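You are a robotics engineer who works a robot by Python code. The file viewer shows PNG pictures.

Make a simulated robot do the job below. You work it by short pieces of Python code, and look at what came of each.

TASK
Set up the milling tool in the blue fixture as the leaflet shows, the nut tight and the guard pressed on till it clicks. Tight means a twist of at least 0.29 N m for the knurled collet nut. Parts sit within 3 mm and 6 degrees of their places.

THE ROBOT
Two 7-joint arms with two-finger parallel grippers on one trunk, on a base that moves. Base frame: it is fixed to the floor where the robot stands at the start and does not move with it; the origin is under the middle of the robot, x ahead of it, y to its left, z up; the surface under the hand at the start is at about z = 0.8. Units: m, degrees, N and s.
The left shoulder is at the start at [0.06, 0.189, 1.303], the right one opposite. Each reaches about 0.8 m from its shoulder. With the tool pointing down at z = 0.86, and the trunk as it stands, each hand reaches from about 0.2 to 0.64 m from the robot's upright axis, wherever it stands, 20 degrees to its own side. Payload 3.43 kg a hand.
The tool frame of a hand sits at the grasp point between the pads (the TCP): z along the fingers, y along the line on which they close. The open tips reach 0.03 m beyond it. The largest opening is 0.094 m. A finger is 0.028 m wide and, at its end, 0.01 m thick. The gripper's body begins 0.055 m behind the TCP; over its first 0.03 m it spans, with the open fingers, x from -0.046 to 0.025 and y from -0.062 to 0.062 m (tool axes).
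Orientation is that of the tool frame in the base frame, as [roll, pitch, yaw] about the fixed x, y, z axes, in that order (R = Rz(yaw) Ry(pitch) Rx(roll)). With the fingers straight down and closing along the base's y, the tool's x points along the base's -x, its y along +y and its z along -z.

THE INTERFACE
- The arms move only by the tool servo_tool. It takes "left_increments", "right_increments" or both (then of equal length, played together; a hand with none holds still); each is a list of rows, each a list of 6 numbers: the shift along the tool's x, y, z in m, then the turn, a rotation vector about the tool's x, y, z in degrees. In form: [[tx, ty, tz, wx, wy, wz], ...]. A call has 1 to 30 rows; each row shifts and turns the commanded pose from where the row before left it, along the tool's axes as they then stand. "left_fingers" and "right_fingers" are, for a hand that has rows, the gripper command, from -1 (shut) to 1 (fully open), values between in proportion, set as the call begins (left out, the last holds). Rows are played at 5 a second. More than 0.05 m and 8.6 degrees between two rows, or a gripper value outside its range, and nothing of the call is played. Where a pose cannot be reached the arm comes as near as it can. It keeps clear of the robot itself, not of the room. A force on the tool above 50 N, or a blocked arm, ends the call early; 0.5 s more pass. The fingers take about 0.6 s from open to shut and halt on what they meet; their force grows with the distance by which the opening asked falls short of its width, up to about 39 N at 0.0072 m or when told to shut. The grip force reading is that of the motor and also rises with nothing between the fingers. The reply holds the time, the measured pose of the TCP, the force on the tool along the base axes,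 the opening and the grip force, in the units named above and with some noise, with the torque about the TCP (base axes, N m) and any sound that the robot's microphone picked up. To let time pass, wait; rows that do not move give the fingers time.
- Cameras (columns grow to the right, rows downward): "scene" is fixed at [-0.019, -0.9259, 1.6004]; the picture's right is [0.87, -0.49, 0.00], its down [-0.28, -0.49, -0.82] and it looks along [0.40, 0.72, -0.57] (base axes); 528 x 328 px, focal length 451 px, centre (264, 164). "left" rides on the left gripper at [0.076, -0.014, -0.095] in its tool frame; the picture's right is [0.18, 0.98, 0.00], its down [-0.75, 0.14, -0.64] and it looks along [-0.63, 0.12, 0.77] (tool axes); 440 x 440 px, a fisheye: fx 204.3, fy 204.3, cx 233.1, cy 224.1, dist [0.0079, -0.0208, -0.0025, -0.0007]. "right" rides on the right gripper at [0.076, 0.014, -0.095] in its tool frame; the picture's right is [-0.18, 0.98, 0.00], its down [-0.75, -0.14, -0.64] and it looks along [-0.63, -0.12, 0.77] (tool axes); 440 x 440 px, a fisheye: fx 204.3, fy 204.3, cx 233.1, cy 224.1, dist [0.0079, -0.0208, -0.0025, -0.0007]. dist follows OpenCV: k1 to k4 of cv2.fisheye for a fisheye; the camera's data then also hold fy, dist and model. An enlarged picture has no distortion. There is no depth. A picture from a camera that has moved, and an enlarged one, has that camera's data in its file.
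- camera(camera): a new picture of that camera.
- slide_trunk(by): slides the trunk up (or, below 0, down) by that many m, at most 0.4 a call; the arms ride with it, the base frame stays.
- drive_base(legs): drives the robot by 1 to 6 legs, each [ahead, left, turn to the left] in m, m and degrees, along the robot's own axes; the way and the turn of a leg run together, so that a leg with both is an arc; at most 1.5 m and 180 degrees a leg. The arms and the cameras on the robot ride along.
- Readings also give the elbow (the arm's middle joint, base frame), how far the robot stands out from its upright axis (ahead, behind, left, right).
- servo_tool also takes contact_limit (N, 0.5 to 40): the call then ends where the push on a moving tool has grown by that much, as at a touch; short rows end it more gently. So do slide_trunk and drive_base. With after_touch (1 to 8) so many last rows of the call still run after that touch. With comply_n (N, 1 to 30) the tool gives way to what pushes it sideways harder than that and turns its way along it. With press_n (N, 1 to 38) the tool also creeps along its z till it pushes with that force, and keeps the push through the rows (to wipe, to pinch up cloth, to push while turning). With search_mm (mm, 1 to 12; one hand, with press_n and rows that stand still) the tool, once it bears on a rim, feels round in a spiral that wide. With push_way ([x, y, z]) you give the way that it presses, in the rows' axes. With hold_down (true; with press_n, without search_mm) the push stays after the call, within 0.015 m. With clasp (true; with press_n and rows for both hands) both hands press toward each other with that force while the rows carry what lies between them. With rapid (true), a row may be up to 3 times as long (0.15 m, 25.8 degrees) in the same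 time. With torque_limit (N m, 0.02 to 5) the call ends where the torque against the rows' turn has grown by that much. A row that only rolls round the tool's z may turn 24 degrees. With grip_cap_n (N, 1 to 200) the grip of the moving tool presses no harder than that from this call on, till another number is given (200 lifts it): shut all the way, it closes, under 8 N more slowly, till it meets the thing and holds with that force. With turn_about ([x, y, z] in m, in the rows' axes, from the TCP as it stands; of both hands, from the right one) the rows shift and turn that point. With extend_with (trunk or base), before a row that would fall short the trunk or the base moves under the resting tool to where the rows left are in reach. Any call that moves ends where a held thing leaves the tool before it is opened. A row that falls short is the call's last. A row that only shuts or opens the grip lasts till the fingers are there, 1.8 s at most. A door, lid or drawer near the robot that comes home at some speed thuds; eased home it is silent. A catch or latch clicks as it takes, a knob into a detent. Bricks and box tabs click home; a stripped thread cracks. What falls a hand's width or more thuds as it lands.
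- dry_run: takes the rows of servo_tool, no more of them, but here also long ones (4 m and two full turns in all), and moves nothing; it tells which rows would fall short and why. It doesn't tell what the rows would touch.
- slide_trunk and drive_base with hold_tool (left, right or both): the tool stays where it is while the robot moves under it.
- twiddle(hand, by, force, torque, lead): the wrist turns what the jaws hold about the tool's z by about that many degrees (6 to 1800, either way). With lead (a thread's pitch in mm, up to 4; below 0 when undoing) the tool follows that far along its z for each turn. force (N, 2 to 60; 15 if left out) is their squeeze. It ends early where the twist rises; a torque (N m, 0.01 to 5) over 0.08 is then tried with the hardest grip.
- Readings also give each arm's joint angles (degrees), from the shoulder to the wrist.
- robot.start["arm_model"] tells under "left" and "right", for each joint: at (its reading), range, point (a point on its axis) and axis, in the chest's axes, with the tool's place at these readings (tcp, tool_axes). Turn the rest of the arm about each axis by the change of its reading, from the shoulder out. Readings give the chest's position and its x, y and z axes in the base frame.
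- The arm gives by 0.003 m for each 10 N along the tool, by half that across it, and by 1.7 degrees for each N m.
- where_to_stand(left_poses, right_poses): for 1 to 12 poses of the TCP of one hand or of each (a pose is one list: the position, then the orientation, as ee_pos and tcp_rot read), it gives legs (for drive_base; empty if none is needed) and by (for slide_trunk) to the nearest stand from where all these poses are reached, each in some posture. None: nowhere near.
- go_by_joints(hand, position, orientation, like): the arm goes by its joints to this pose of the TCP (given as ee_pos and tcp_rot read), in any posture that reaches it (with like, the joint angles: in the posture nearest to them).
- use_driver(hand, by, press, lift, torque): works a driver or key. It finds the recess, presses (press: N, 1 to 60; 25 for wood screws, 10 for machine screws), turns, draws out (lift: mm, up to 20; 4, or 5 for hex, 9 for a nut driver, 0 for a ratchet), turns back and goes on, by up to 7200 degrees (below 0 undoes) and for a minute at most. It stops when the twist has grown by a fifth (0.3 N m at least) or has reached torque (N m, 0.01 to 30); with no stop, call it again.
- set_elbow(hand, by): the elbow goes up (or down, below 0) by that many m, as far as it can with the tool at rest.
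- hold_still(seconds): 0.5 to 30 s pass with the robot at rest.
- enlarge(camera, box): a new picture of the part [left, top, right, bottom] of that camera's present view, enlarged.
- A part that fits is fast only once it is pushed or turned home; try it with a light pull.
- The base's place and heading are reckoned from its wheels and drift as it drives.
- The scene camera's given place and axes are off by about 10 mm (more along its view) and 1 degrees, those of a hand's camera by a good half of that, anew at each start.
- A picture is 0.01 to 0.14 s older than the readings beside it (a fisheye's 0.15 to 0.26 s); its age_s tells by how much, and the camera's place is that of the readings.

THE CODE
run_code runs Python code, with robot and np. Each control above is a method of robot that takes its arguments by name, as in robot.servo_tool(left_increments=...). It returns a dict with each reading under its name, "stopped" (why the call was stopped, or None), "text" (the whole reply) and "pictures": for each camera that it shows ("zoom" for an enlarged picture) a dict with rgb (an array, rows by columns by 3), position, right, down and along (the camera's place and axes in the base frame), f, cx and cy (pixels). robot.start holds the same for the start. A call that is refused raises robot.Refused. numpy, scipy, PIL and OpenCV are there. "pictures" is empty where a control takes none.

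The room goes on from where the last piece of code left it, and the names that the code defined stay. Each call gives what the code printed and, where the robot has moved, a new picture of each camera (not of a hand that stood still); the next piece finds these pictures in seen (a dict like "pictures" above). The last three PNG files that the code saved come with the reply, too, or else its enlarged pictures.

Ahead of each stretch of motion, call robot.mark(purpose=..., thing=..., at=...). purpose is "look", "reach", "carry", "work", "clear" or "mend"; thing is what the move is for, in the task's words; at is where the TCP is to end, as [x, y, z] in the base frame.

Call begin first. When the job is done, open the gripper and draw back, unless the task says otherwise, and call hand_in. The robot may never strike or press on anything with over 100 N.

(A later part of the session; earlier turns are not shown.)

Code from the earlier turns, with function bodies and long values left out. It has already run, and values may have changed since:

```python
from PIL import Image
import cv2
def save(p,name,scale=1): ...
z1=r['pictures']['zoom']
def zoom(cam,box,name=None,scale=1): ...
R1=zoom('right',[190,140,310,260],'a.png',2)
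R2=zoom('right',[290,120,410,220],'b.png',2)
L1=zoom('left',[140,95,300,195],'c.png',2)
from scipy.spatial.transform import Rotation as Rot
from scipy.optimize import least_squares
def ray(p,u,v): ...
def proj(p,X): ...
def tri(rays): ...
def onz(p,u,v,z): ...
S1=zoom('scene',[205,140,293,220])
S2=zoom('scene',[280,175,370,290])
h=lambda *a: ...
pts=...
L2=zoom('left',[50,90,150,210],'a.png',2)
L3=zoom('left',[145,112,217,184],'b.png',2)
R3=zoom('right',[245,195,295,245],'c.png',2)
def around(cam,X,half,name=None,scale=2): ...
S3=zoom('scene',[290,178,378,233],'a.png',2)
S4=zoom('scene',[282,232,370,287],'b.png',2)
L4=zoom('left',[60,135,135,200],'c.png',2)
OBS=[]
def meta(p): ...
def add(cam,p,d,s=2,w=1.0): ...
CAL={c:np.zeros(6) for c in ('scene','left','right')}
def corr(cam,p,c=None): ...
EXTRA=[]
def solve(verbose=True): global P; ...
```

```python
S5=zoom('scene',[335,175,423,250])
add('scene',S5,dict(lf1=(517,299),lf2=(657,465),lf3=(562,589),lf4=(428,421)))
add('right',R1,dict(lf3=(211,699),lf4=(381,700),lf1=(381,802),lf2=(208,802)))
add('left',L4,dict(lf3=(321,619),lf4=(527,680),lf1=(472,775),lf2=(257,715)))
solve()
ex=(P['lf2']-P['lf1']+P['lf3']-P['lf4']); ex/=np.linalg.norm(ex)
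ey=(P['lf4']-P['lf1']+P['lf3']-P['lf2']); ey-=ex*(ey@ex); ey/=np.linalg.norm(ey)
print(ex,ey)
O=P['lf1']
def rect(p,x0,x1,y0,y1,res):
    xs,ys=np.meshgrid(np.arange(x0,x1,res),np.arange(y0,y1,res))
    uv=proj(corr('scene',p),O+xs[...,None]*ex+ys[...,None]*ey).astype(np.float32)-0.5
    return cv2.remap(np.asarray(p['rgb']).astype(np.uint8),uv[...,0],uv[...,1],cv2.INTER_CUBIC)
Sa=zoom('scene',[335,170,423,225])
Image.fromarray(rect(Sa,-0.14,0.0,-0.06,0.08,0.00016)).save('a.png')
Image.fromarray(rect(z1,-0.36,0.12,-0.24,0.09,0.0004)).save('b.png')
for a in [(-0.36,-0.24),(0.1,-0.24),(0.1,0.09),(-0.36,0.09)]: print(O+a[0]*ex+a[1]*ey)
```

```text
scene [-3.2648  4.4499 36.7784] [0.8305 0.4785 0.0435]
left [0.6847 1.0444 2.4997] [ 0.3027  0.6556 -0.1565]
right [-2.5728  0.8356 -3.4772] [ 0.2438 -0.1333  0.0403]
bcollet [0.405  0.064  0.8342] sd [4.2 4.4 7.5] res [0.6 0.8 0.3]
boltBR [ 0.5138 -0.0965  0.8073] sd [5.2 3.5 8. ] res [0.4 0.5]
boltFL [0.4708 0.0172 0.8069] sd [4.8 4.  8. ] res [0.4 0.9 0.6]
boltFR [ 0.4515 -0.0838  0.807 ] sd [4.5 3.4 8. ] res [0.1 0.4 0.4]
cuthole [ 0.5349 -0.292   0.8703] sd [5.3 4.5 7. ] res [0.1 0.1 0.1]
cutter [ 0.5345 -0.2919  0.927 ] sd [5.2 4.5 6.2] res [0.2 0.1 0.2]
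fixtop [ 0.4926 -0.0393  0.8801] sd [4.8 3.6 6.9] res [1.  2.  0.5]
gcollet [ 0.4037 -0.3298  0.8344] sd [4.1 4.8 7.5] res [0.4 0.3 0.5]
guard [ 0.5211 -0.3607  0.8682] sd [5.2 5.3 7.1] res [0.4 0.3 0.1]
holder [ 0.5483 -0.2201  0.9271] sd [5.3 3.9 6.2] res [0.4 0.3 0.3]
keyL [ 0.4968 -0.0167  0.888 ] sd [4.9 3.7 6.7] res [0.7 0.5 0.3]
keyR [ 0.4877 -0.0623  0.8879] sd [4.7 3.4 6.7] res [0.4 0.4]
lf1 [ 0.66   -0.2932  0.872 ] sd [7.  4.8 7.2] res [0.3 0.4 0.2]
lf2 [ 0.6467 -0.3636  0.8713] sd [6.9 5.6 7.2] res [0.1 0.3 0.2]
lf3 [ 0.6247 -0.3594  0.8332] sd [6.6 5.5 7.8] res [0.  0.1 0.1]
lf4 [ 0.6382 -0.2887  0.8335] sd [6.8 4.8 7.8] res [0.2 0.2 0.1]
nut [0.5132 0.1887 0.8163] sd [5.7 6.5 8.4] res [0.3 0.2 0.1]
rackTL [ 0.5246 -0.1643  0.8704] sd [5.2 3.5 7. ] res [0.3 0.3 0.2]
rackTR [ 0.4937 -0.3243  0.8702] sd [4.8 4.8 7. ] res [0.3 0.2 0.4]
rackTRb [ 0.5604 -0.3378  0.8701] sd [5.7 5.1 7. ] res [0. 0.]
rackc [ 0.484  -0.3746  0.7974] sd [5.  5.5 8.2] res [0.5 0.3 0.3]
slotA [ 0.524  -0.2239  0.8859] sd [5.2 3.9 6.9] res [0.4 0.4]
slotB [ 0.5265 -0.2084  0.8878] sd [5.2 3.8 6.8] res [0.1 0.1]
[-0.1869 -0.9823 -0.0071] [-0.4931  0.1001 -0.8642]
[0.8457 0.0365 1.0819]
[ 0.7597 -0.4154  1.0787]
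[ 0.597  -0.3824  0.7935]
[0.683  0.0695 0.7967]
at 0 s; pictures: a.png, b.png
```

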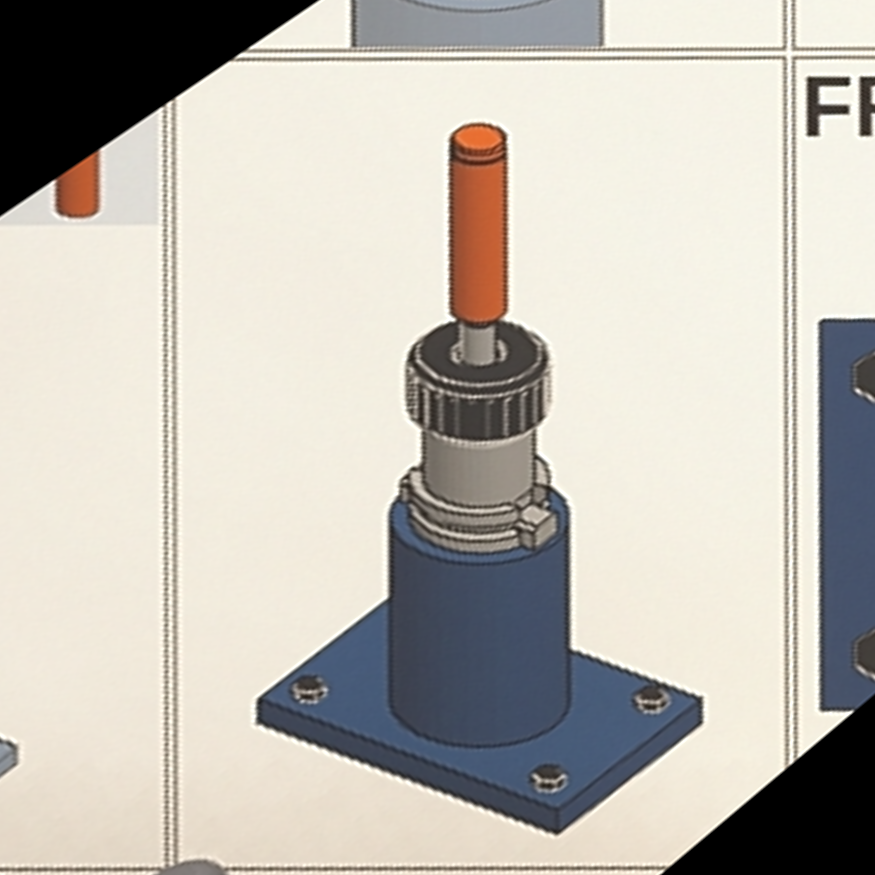

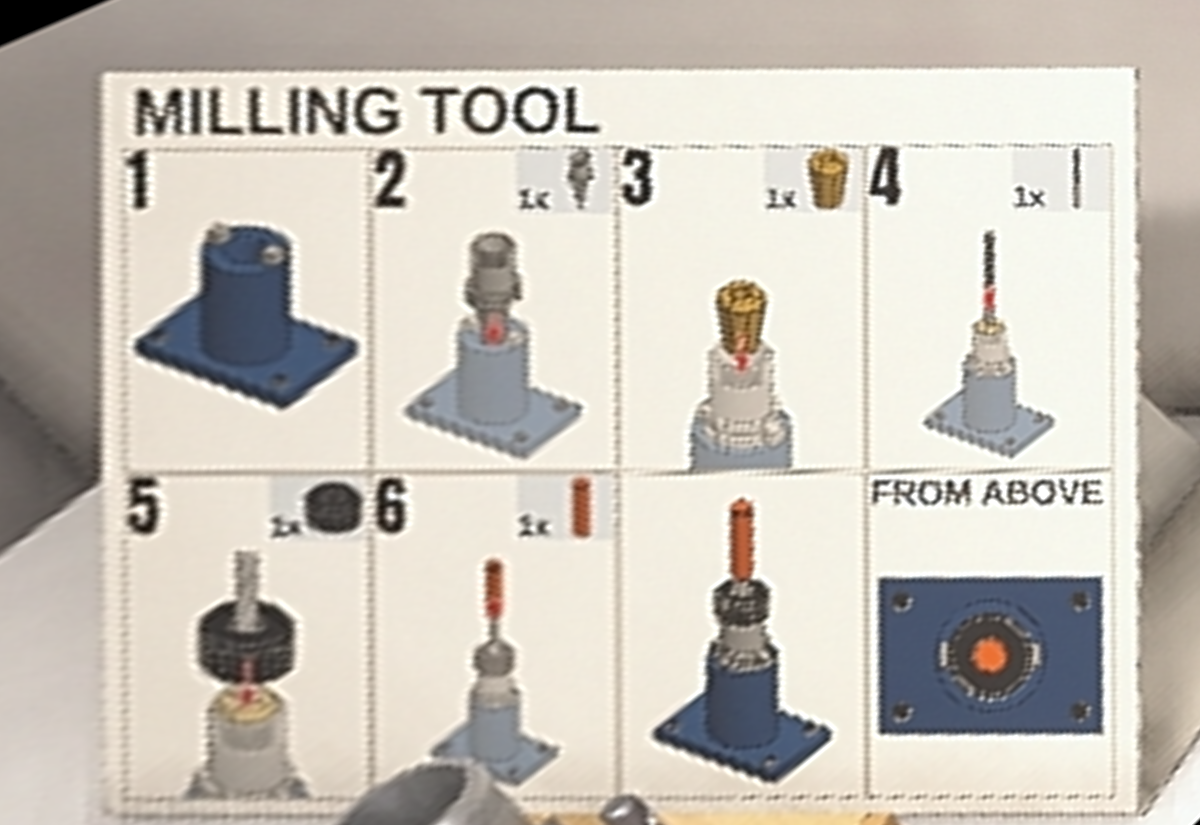

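```python
Sb=zoom('scene',[380,150,468,205])
Image.fromarray(rect(Sb,-0.03,0.09,-0.19,-0.05,0.00016)).save('a.png')
Sc=zoom('scene',[295,135,383,190])
Image.fromarray(rect(Sc,-0.32,-0.11,-0.06,0.08,0.00016)).save('b.png')
R4=zoom('right',[222,185,272,235],'c.png',2)
```

```text
at 0 s; pictures: a.png, b.png, c.png
```

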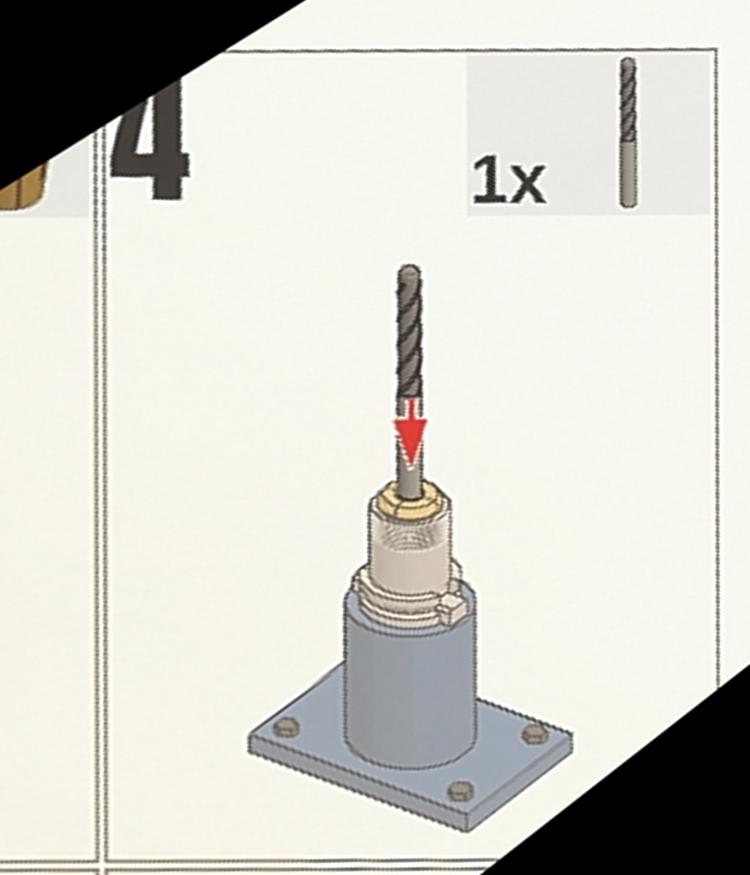

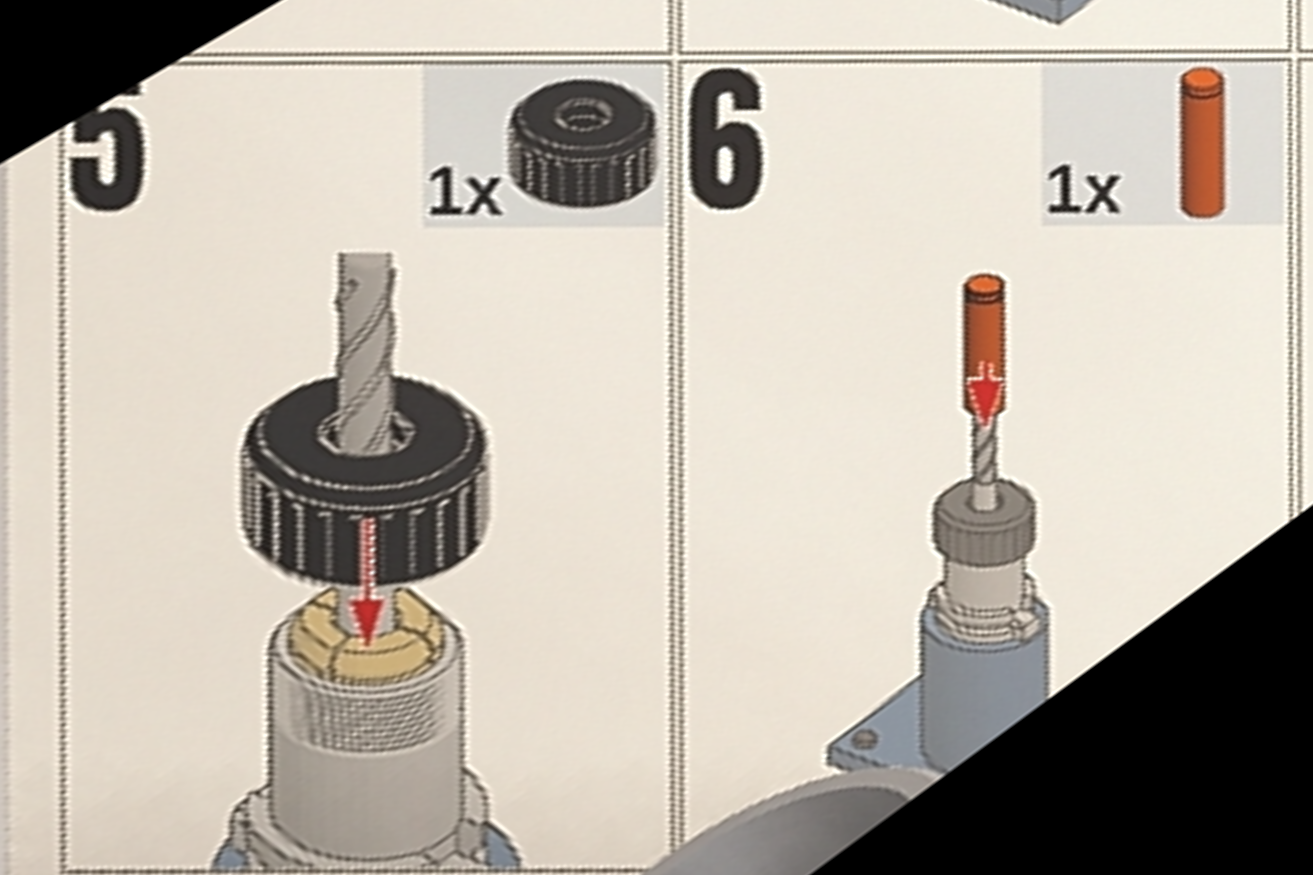

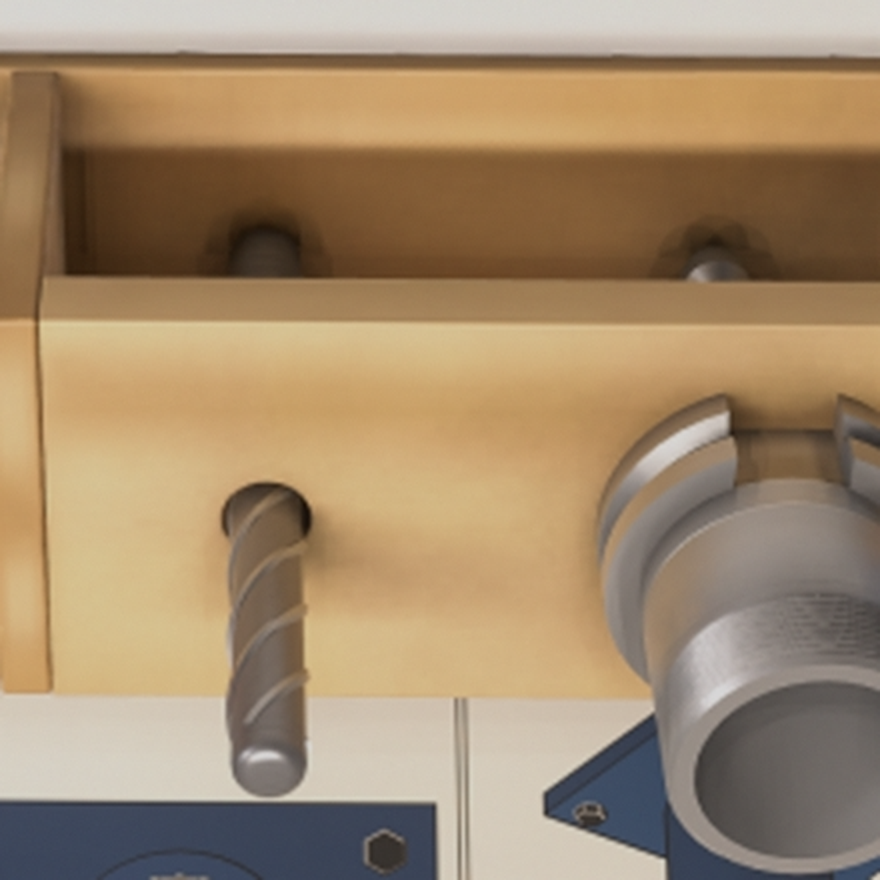

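```python
AM=robot.start['arm_model']
CH=np.array(robot.start['chest position']); CA=np.array(robot.start['chest axes']).T
def fk(hand,q,ch=None,full=False):
    m=AM[hand]; ch=CH if ch is None else ch
    Rm=np.eye(3); t=np.zeros(3); pts=[];axs=[]
    for i in range(7):
        a=np.array(m['axis'][i]); a=a/np.linalg.norm(a); p=np.array(m['point'][i])
        pts.append(ch+CA@(Rm@p+t)); axs.append(CA@Rm@a)
        Ri=Rot.from_rotvec(a*np.radians(q[i]-m['at'][i])).as_matrix()
        t=Rm@(p-Ri@p)+t; Rm=Rm@Ri
    pos=ch+CA@(Rm@np.array(m['tcp'])+t); Rt=CA@Rm@np.array(m['tool_axes']).T
    return (pos,Rt,pts,axs) if full else (pos,Rt)
def ik(hand,pos,Rt,q0,ch=None,it=60):
    rg=np.array(AM[hand]['range']); q=np.array(q0,float)
    for _ in range(it):
        p,Rc,pts,axs=fk(hand,q,ch,True)
        e=np.r_[pos-p,0.2*Rot.from_matrix(Rt@Rc.T).as_rotvec()]
        if np.linalg.norm(e)<2e-4: break
        J=np.array([np.r_[np.cross(a,p-o),0.2*a] for a,o in zip(axs,pts)]).T
        act=np.ones(7,bool)
        for k in range(3):
            Ja=J*act; dq=np.degrees(Ja.T@np.linalg.solve(Ja@Ja.T+1e-4*np.eye(6),e))
            bad=((q<=rg[:,0]+2)&(dq<0))|((q>=rg[:,1]-2)&(dq>0))
            if not bad.any(): break
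            act&=~bad
        dq*=min(1,15/max(1e-9,abs(dq).max())); q=np.clip(q+dq,rg[:,0]+2,rg[:,1]-2)
    return q,np.linalg.norm(e)
def RT(psi,tilt=0):
    # tilt>0: camera on top, the hand leans to its -x side
    return Rot.from_euler('z',psi,degrees=True).as_matrix()@np.diag([-1.,1,-1])@Rot.from_euler('y',tilt,degrees=True).as_matrix()
print(RT(0,30).T@np.array([0,0,1]))
C=np.array([0.4926,-0.0393,0.93])
for hand in ('left','right'):
  for tilt in (32,-42):
    print(hand,tilt)
    for sgn in (1,-1):
      q=np.array(AM[hand]['at'])
      for psi in range(0,sgn*271,sgn*15):
        Rt=RT(psi,tilt); q,e=ik(hand,C-Rt[:,2]*0.022,Rt,q)
        if psi%30==0: print('  ',psi,np.round(q).astype(int),'OK' if e<1e-3 else round(e,3))
```

```text
[ 0.5    0.    -0.866]
left 32
   0 [-23  80  -4  67  14  53  14] 0.066
   30 [-18  81  -4  67  28  53  29] 0.04
   60 [-14  87 -12  70  40  53  45] OK
   90 [-14  77  -7  89  70  33  40] OK
   120 [-18  69   1  99 123  25  17] OK
   150 [-27  31  81  41 162   5  15] OK
   180 [-36  32  91  20 117 -20  93] OK
   210 [-41  46  77  15 132 -42 108] OK
   240 [-42  65  55   9 145 -64 121] OK
   270 [-39  93  17   7 156 -86 135] OK
   0 [-23  80  -4  67  14  53  14] 0.066
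   -30 [-28  80  -4  67  -1  53  -1] 0.074
   -60 [-33  80  -4  67 -16  53 -16] 0.063
   -90 [-38  81  -4  66 -30  53 -32] 0.035
   -120 [-42  81  -3  68 -43  50 -46] OK
   -150 [-41  70   5  85 -75  31 -39] OK
   -180 [ -36   59   20   89 -129   24  -17] OK
   -210 [ -27   28   93   26 -125   -2  -58] OK
   -240 [ -18   34   90   19 -119  -24  -96] OK
   -270 [ -14   48   74   14 -134  -46 -110] OK
left -42
   0 [ -39   33   92   25 -101   25  133] OK
   30 [-45  50  67  30 -67  45 130] OK
   60 [-45  90 -19  78 -52  53 144] 0.014
   90 [-40  89 -19  77 -36  53 155] 0.061
   120 [-35  88 -19  77 -20  53 167] 0.094
   150 [-26  87 -19  77   2  53 170] 0.11
   180 [-18  88 -19  80  27  53 170] 0.115
   210 [-10  89 -19  87  52  53 170] 0.109
   240 [-10  85 -19 102  83  42 170] 0.084
   270 [-11  84 -19 111 112  41 170] 0.051
   0 [ -39   33   92   25 -101   25  133] OK
   -30 [ -31   28   93   34 -162   18  170] 0.029
   -60 [ -35   28   93   35 -162   19  170] 0.128
   -90 [ -40   28   93   36 -162   21  170] 0.227
   -120 [ -45   27   93   40 -162   26  170] 0.325
   -150 [ -53   28   93   51 -162   44  170] 0.42
   -180 [ -20   99   -4   28 -162  -94   18] 0.057
   -210 [ -23  116  -22   15 -162 -105    0] 0.099
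   -240 [ -27  123  -22    9 -162 -113  -14] 0.177
   -270 [ -32  137  -24    4 -162 -113  -31] 0.274
right 32
   0 [-15  88 -23  80  10  53   9] 0.056
   30 [-21  88 -23  80  -5  53  -5] 0.058
   60 [-27  89 -23  80 -20  53 -19] 0.043
   90 [-32  88 -19  79 -34  53 -33] 0.012
   120 [-34  82 -17  92 -56  40 -37] OK
   150 [ -33   76  -14  108 -102   29  -18] OK
   180 [ -26   74  -12  118 -154   31   -1] OK
   210 [ -19   23   93   35 -162    0  -27] 0.022
   240 [  -7   31   84   35 -109  -27 -117] OK
   270 [  -4   46   67   32 -132  -45 -124] OK
   0 [-15  88 -23  80  10  53   9] 0.056
   -30 [-10  89 -23  80  24  53  23] 0.036
   -60 [ -5  85 -12  75  37  53  37] 0.001
   -90 [-4 76 -7 93 66 35 34] OK
   -120 [ -7  68   0 104 117  28  12] OK
   -150 [-15  47  39  88 162  26   4] OK
   -180 [-26  24  93  36  83 -13 119] OK
   -210 [-33  36  73  43 111 -30 125] OK
   -240 [-34  51  55  38 135 -48 129] OK
   -270 [-32  68  38  27 151 -68 138] OK
right -42
   0 [-28  54  34  94  28 -43   1] OK
   30 [-14  52  36  94 -16 -44  -1] OK
   60 [ -3  59  26  89 -63 -39   7] OK
   90 [   0   71   11   79 -110  -45   27] OK
   120 [  -2   85   -1   58 -140  -66   35] OK
   150 [  -7  115  -15   12 -156 -102   35] 0.011
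   180 [ -12  117  -19   13 -162 -106   15] 0.047
   210 [ -16  121  -19   10 -162 -113   -1] 0.123
   240 [ -19  131  -24    4 -162 -113  -21] 0.184
   270 [ -17  123  -24    4 -162  -99  -63] 0.206
   0 [-28  54  34  94  28 -43   1] OK
   -30 [-37  62  22  88  77 -39 -13] OK
   -60 [-38  75   7  75 120 -50 -31] OK
   -90 [-35  91  -4  51 145 -73 -35] OK
   -120 [-29 106 -11  23 160 -97 -27] 0.022
   -150 [ -25  118  -23   16  162 -106   -9] 0.062
   -180 [ -22  123  -24    4  162 -113   10] 0.121
   -210 [ -17  134  -24    4  162 -113   24] 0.217
   -240 [-22 124 -24   4 162 -95  74] 0.215
   -270 [-25 125 -24   4 162 -79 120] 0.228
at 0 s; pictures: none, as the robot has not moved
```

```python
from scipy.interpolate import PchipInterpolator, CubicSpline
from scipy.spatial.transform import Slerp
LAST=dict(robot.start)
def pose(hand,r=None):
    r=LAST if r is None else r
    return np.array(r[hand+'_ee_pos'],float),Rot.from_euler('xyz',r[hand+'_tcp_rot'],degrees=True).as_matrix()
def to_rows(start,poses):
    p,Rm=start; rows=[]
    for q,Q in poses:
        rows.append([float(a) for a in np.r_[Rm.T@(np.array(q)-p),Rot.from_matrix(Rm.T@Q).as_rotvec(degrees=True)]]); p,Rm=np.array(q),Q
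    return rows
def path(start,wps,n,rr=0.002,ease=0.3,blend=0.03):
    """smooth path through waypoints [(pos,R)], n rows, trapezoid speed, corners rounded"""
    W=[start]+list(wps)
    seg=[max(1e-6,np.hypot(np.linalg.norm(np.array(b[0])-a[0]),rr*np.degrees(Rot.from_matrix(a[1].T@b[1]).magnitude()))) for a,b in zip(W[:-1],W[1:])]
    s=np.r_[0,np.cumsum(seg)]
    Pw=np.array([w[0] for w in W],float); Rv=np.array([Rot.from_matrix(w[1]@start[1].T).as_rotvec() for w in W])
    Y=np.c_[Pw,Rv]
    def at(x):
        b=min(blend,x,s[-1]-x); xs=x+np.linspace(-b,b,15)
        return np.array([np.interp(xs,s,Y[:,k]).mean() for k in range(6)])
    tt=np.linspace(0,1,401); v=np.minimum(1,np.minimum(tt,1-tt)/ease)+0.08; cs=np.r_[0,np.cumsum((v[1:]+v[:-1])/2)]; cs/=cs[-1]
    out=[]
    for i in range(1,n+1):
        y=at(np.interp(i/n,tt,cs)*s[-1]); out.append((y[:3],Rot.from_rotvec(y[3:]).as_matrix()@start[1]))
    return out
def chk(rows):
    a=np.array(rows); return round(np.linalg.norm(a[:,:3],axis=1).max(),4),round(np.linalg.norm(a[:,3:],axis=1).max(),2)
def show(r,hands=('left','right')):
    print('t',r['clock'],'stopped:',r['stopped'])
    for h_ in hands:
        if h_+'_ee_pos' in r: print(h_,r[h_+'_ee_pos'],r[h_+'_tcp_rot'],'F',r[h_+'_contact_force'],'T',r[h_+'_ft_torque'],'gap',r[h_+'_finger_gap'],r[h_+'_finger_force'],'q',r[h_+'_joint angles'])
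    known=('left_','right_','clock','trunk travel','robot x','stands out','chest')
    for l in r['text'].split('\n'):
        if not l.startswith(known): print('  >',l)
def servo(**kw):
    r=robot.servo_tool(**kw); LAST.update({k:v for k,v in r.items() if k!='pictures'}); show(r,[h_ for h_ in ('left','right') if h_+'_increments' in kw]); return r
sc=corr('scene',robot.start['pictures']['scene'])
for uv,z in [((188,153),0.795),((330,132),0.795),((190,318),0),((62,330),0),((215,300),0)]: print(uv,onz(sc,*uv,z))
Rh=(np.array([0.5483,-0.2201,0.988]),RT(-10))
Lh=(np.array([0.485,0.20,1.02]),RT(-25,-40))
rowsR=to_rows(pose('right'),path(pose('right'),[(np.array([0.535,-0.222,1.06]),RT(-10)),Rh],14))
rowsL=to_rows(pose('left'),path(pose('left'),[Lh],14))
print(chk(rowsR),chk(rowsL))
print(robot.dry_run(left_increments=rowsL,right_increments=rowsR)['text'])
def campose(hand,pos,Rt):
    p0,R0=pose(hand,robot.start); c=dict(meta(robot.start['pictures'][hand]))
    c['position']=pos+Rt@R0.T@(c['position']-p0)
    for k in ('right','down','along'): c[k]=Rt@R0.T@c[k]
    return c
c=campose('left',*Lh); print(c['position'],proj(c,[[0.4926,-0.039,z] for z in (0.88,0.94,1.03,1.1)]))
```

```text
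(188, 153) [0.3897 0.2935 0.795 ]
(330, 132) [0.8742 0.1803 0.795 ]
(190, 318) [0.3245 0.2979 0.    ]
(62, 330) [-0.1488  0.498   0.    ]
(215, 300) [0.4538 0.3318 0.    ]
(np.float64(0.0306), np.float64(1.29)) (np.float64(0.0209), np.float64(4.64))
every row is in reach
[0.3682 0.2365 1.0436] [[ 95.2792 123.7493]
 [ 80.5954 158.538 ]
 [ 63.1237 221.0159]
 [ 56.6265 272.7919]]
at 0 s; pictures: scene
```

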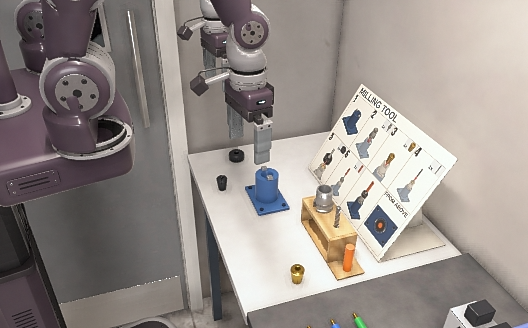

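```python
L5=zoom('left',[235,40,345,150],'a.png',2)
S6=zoom('scene',[100,190,300,328],'b.png',2)
for uv in [(236,166),(258,115),(275,172),(268,107)]: print('R',uv,onz(corr('right',R2),uv[0]/2,uv[1]/2,0))
for uv in [(735,240),(765,197),(778,192)]: print('L',uv,onz(corr('left',L1),uv[0]/2,uv[1]/2,0))
for uv in [(680,878),(800,700),(880,580),(880,320),(500,120)]: print('Ltable',uv,onz(corr('left',L1),uv[0]/2,uv[1]/2,0.794))
```

```text
R (236, 166) [0.3938 0.3203 0.    ]
R (258, 115) [0.3466 0.3379 0.    ]
R (275, 172) [0.4095 0.3704 0.    ]
R (268, 107) [0.341  0.3485 0.    ]
L (735, 240) [0.3901 0.3158 0.    ]
L (765, 197) [0.3458 0.3353 0.    ]
L (778, 192) [0.3387 0.3479 0.    ]
Ltable (680, 878) [0.6995 0.2293 0.794 ]
Ltable (800, 700) [0.5568 0.2566 0.794 ]
Ltable (880, 580) [0.4814 0.2705 0.794 ]
Ltable (880, 320) [0.3709 0.218  0.794 ]
Ltable (500, 120) [0.3362 0.0405 0.794 ]
at 0 s; pictures: a.png, b.png
```

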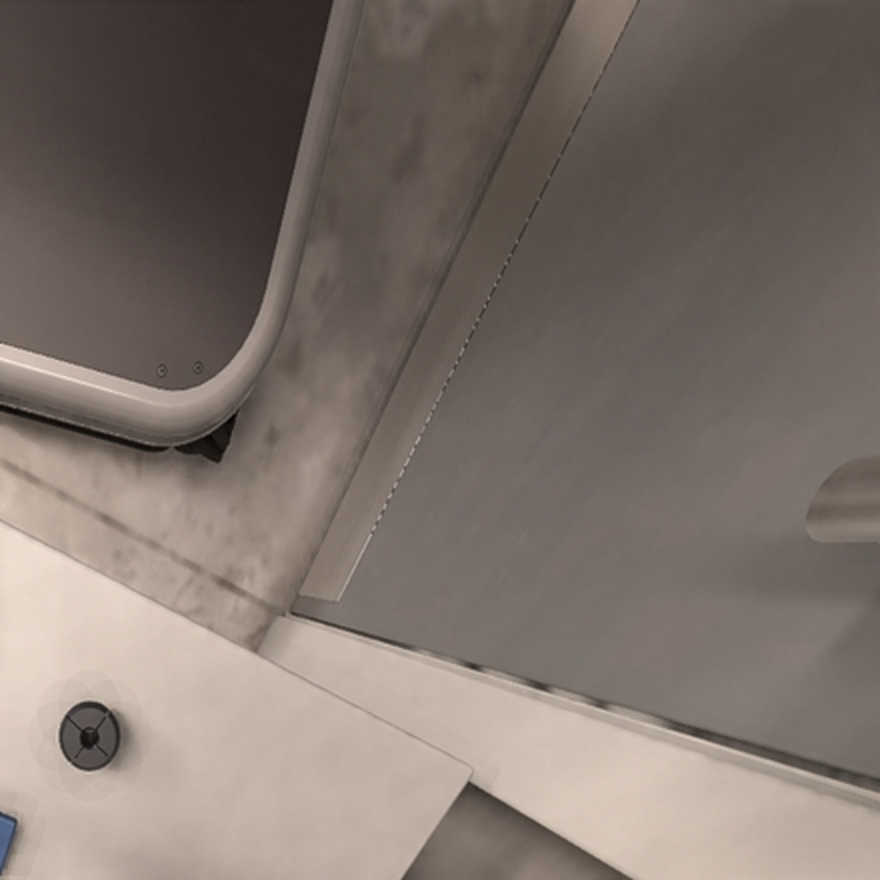

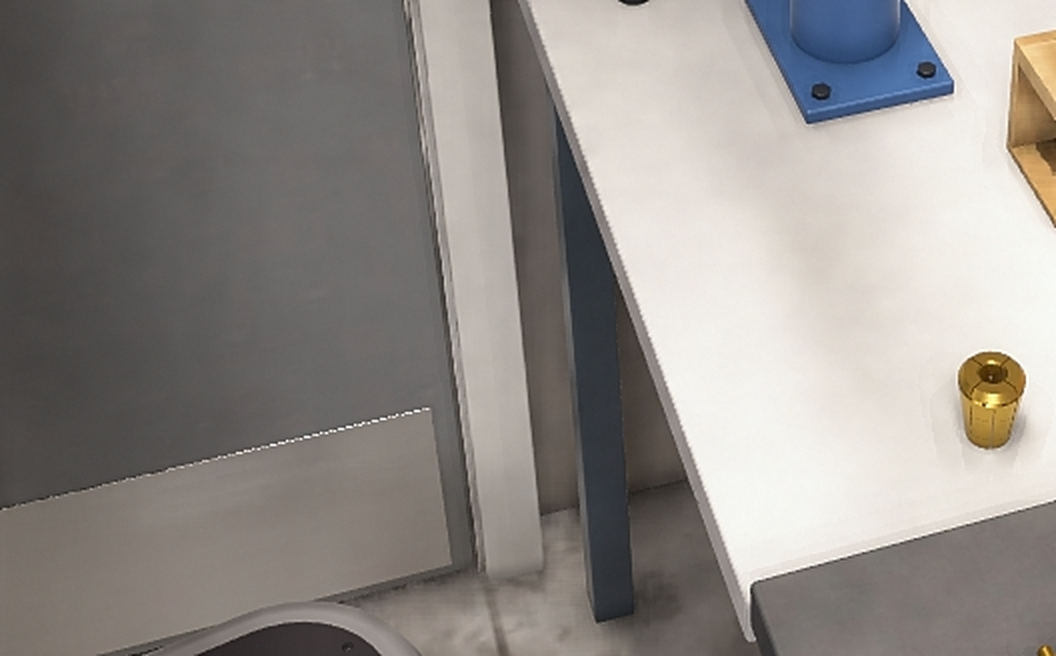

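```python
print('handle',tri([ray(sc,143,125),ray(corr('left',L5),830/2,500/2)]))
Lh=(np.array([0.455,0.15,1.02]),RT(-12,-40))
c=campose('left',*Lh); print(c['position'],proj(c,[[0.4926,-0.039,z] for z in (0.88,0.94,1.03,1.1)]))
rowsL=to_rows(pose('left'),path(pose('left'),[Lh],14))
d=robot.dry_run(left_increments=rowsL,right_increments=rowsR); print(d['text'],chk(rowsL))
print('wrist',Lh[0]-Lh[1][:,2]*0.205)
robot.mark(purpose='reach',thing='tool holder (right hand); left hand toward the collet nut',at=[0.548,-0.220,0.988])
r=servo(left_increments=rowsL,right_increments=rowsR,right_fingers=0.4,left_fingers=0.6)
```

```text
handle (array([0.2669, 0.2982, 0.9261]), [0.005311911297203341, 0.005311911297203337])
[0.333  0.1592 1.0436] [[107.1204 110.201 ]
 [ 89.8252 148.2294]
 [ 68.6128 220.4584]
 [ 61.3944 281.3623]]
every row is in reach (np.float64(0.017), np.float64(4.13))
wrist [0.3261 0.1774 1.177 ]
t 4.0 stopped: None
left [0.4536, 0.1503, 1.0227] [-179.7, 39.9, 168.1] F [-0.3, -0.4, -1.3] T [0.0, 0.01, 0.0] gap 0.0749 0.1 q [-2.2, -2.4, 93.0, 72.7, -16.3, -23.8, 7.5]
right [0.5496, -0.2175, 0.9894] [179.9, 0.2, 169.9] F [-0.3, -0.5, -0.1] T [0.01, -0.02, 0.02] gap 0.066 0.1 q [3.5, 62.3, 9.6, 72.9, 0.1, 34.9, 6.4]
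  > left joints allow a turn about the tool's z of: [180.0, -170.0]
  > right joints allow a turn about the tool's z of: [160.0, -180.0]
at 4 s; pictures: scene, right, left
```

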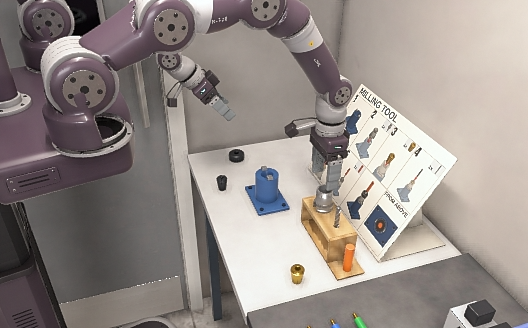

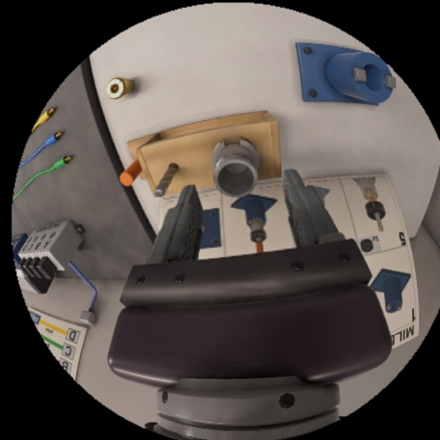

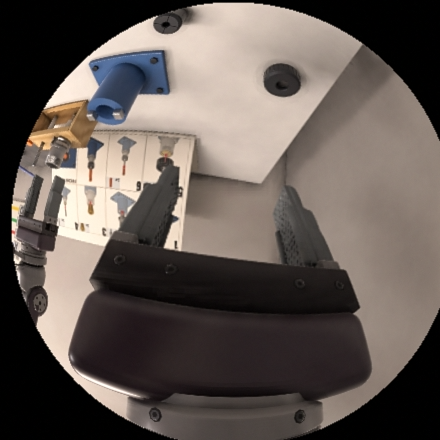

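```python
R5=zoom('right',[200,130,274,204],'a.png',2)
R6=zoom('right',[290,25,400,125],'b.png',2)
L6=zoom('left',[78,42,172,130],'c.png',2)
for i in range(3):
    rr_=robot.camera(camera='right'); print(rr_['pictures']['right']['position'],rr_['pictures']['right']['along'],[k for k in rr_ if k not in('pictures','text')][:6])
print(r['chest position'],r['chest axes'],r['robot x, y, heading'])
```

```text
[ 0.4765 -0.1912  1.0837] [ 0.6027 -0.2262 -0.7652] ['stopped', 'taken']
[ 0.4765 -0.1912  1.0837] [ 0.6027 -0.2262 -0.7652] ['stopped', 'taken']
[ 0.4765 -0.1912  1.0837] [ 0.6027 -0.2262 -0.7652] ['stopped', 'taken']
[0.0018, 0.0001, 1.3063] [[1.0, 0.0, -0.002], [0.0, 1.0, 0.0002], [0.002, -0.0002, 1.0]] [0.0004, 0.0001, 0.4]
at 4 s; pictures: a.png, b.png, c.png
```

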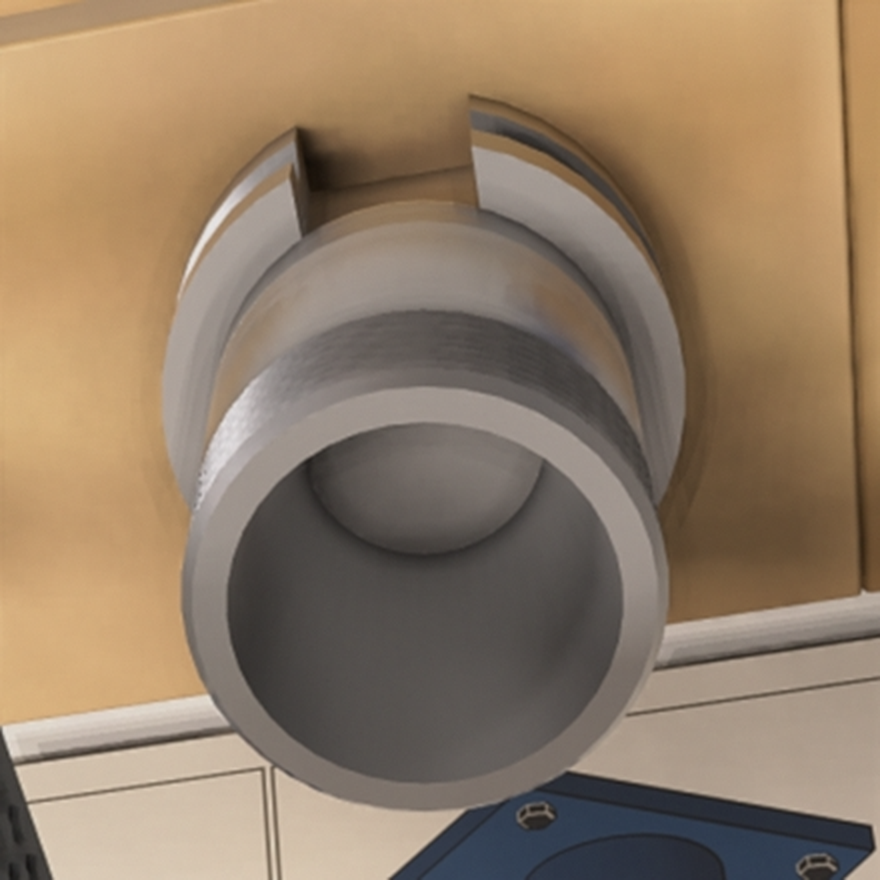

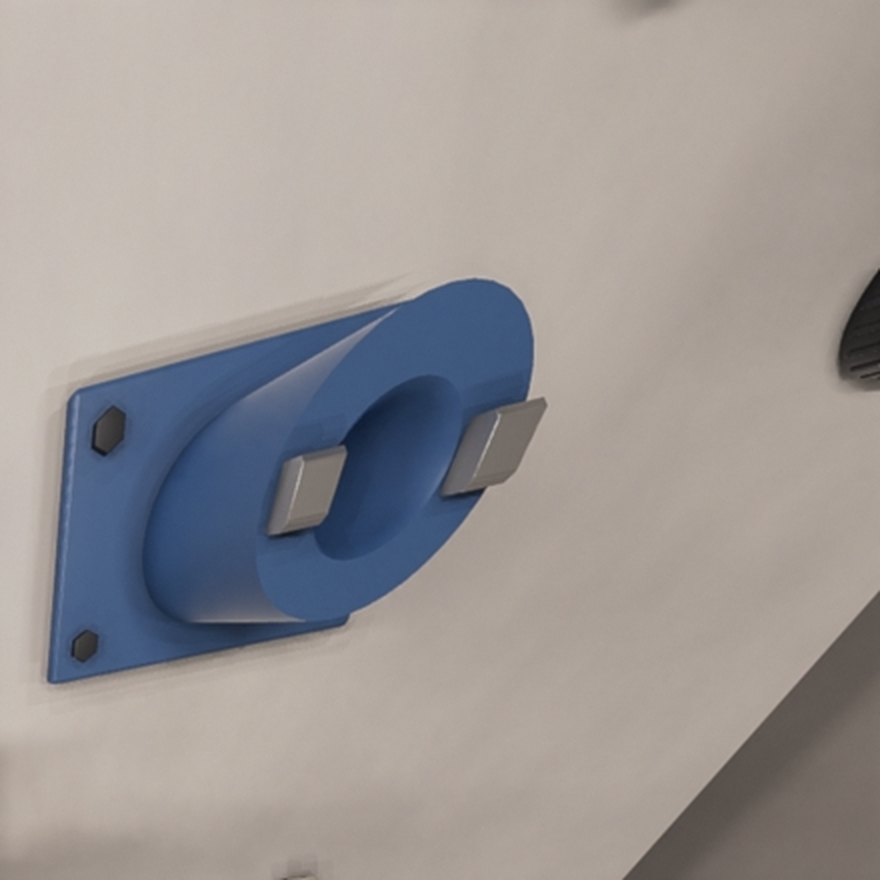

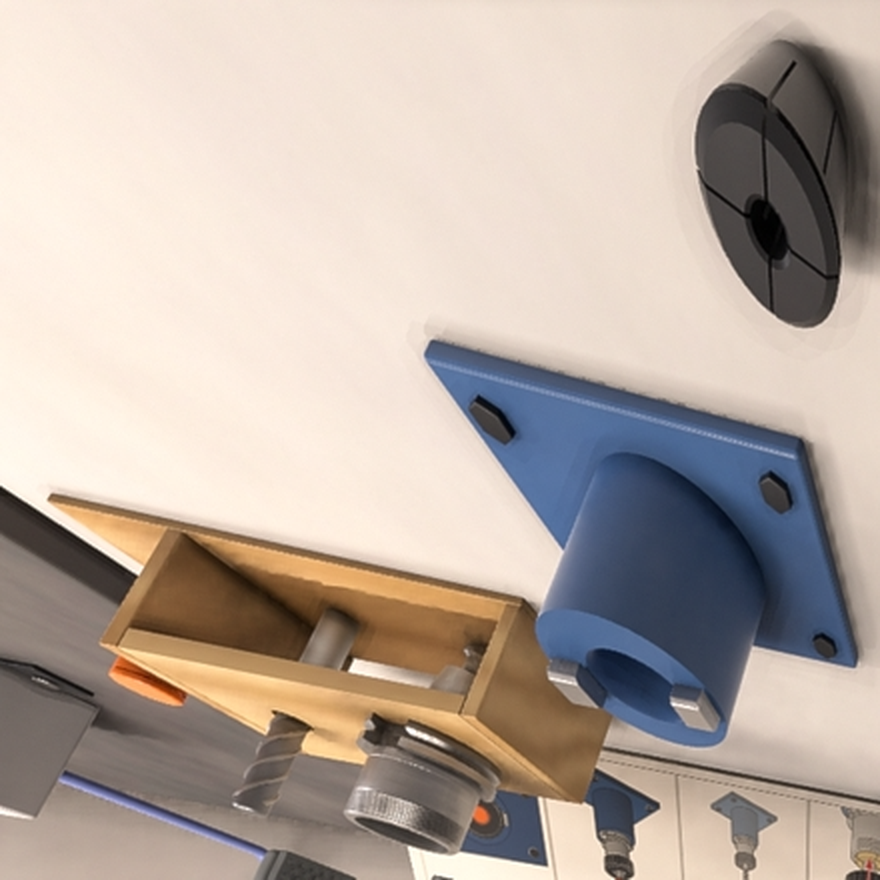

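```python
R7=zoom('right',[100,70,210,205],'a.png',2)
L7=zoom('left',[150,5,310,105],'b.png',2)
S7=zoom('scene',[285,155,373,210],'c.png',2)
```

```text
at 4 s; pictures: a.png, b.png, c.png
```

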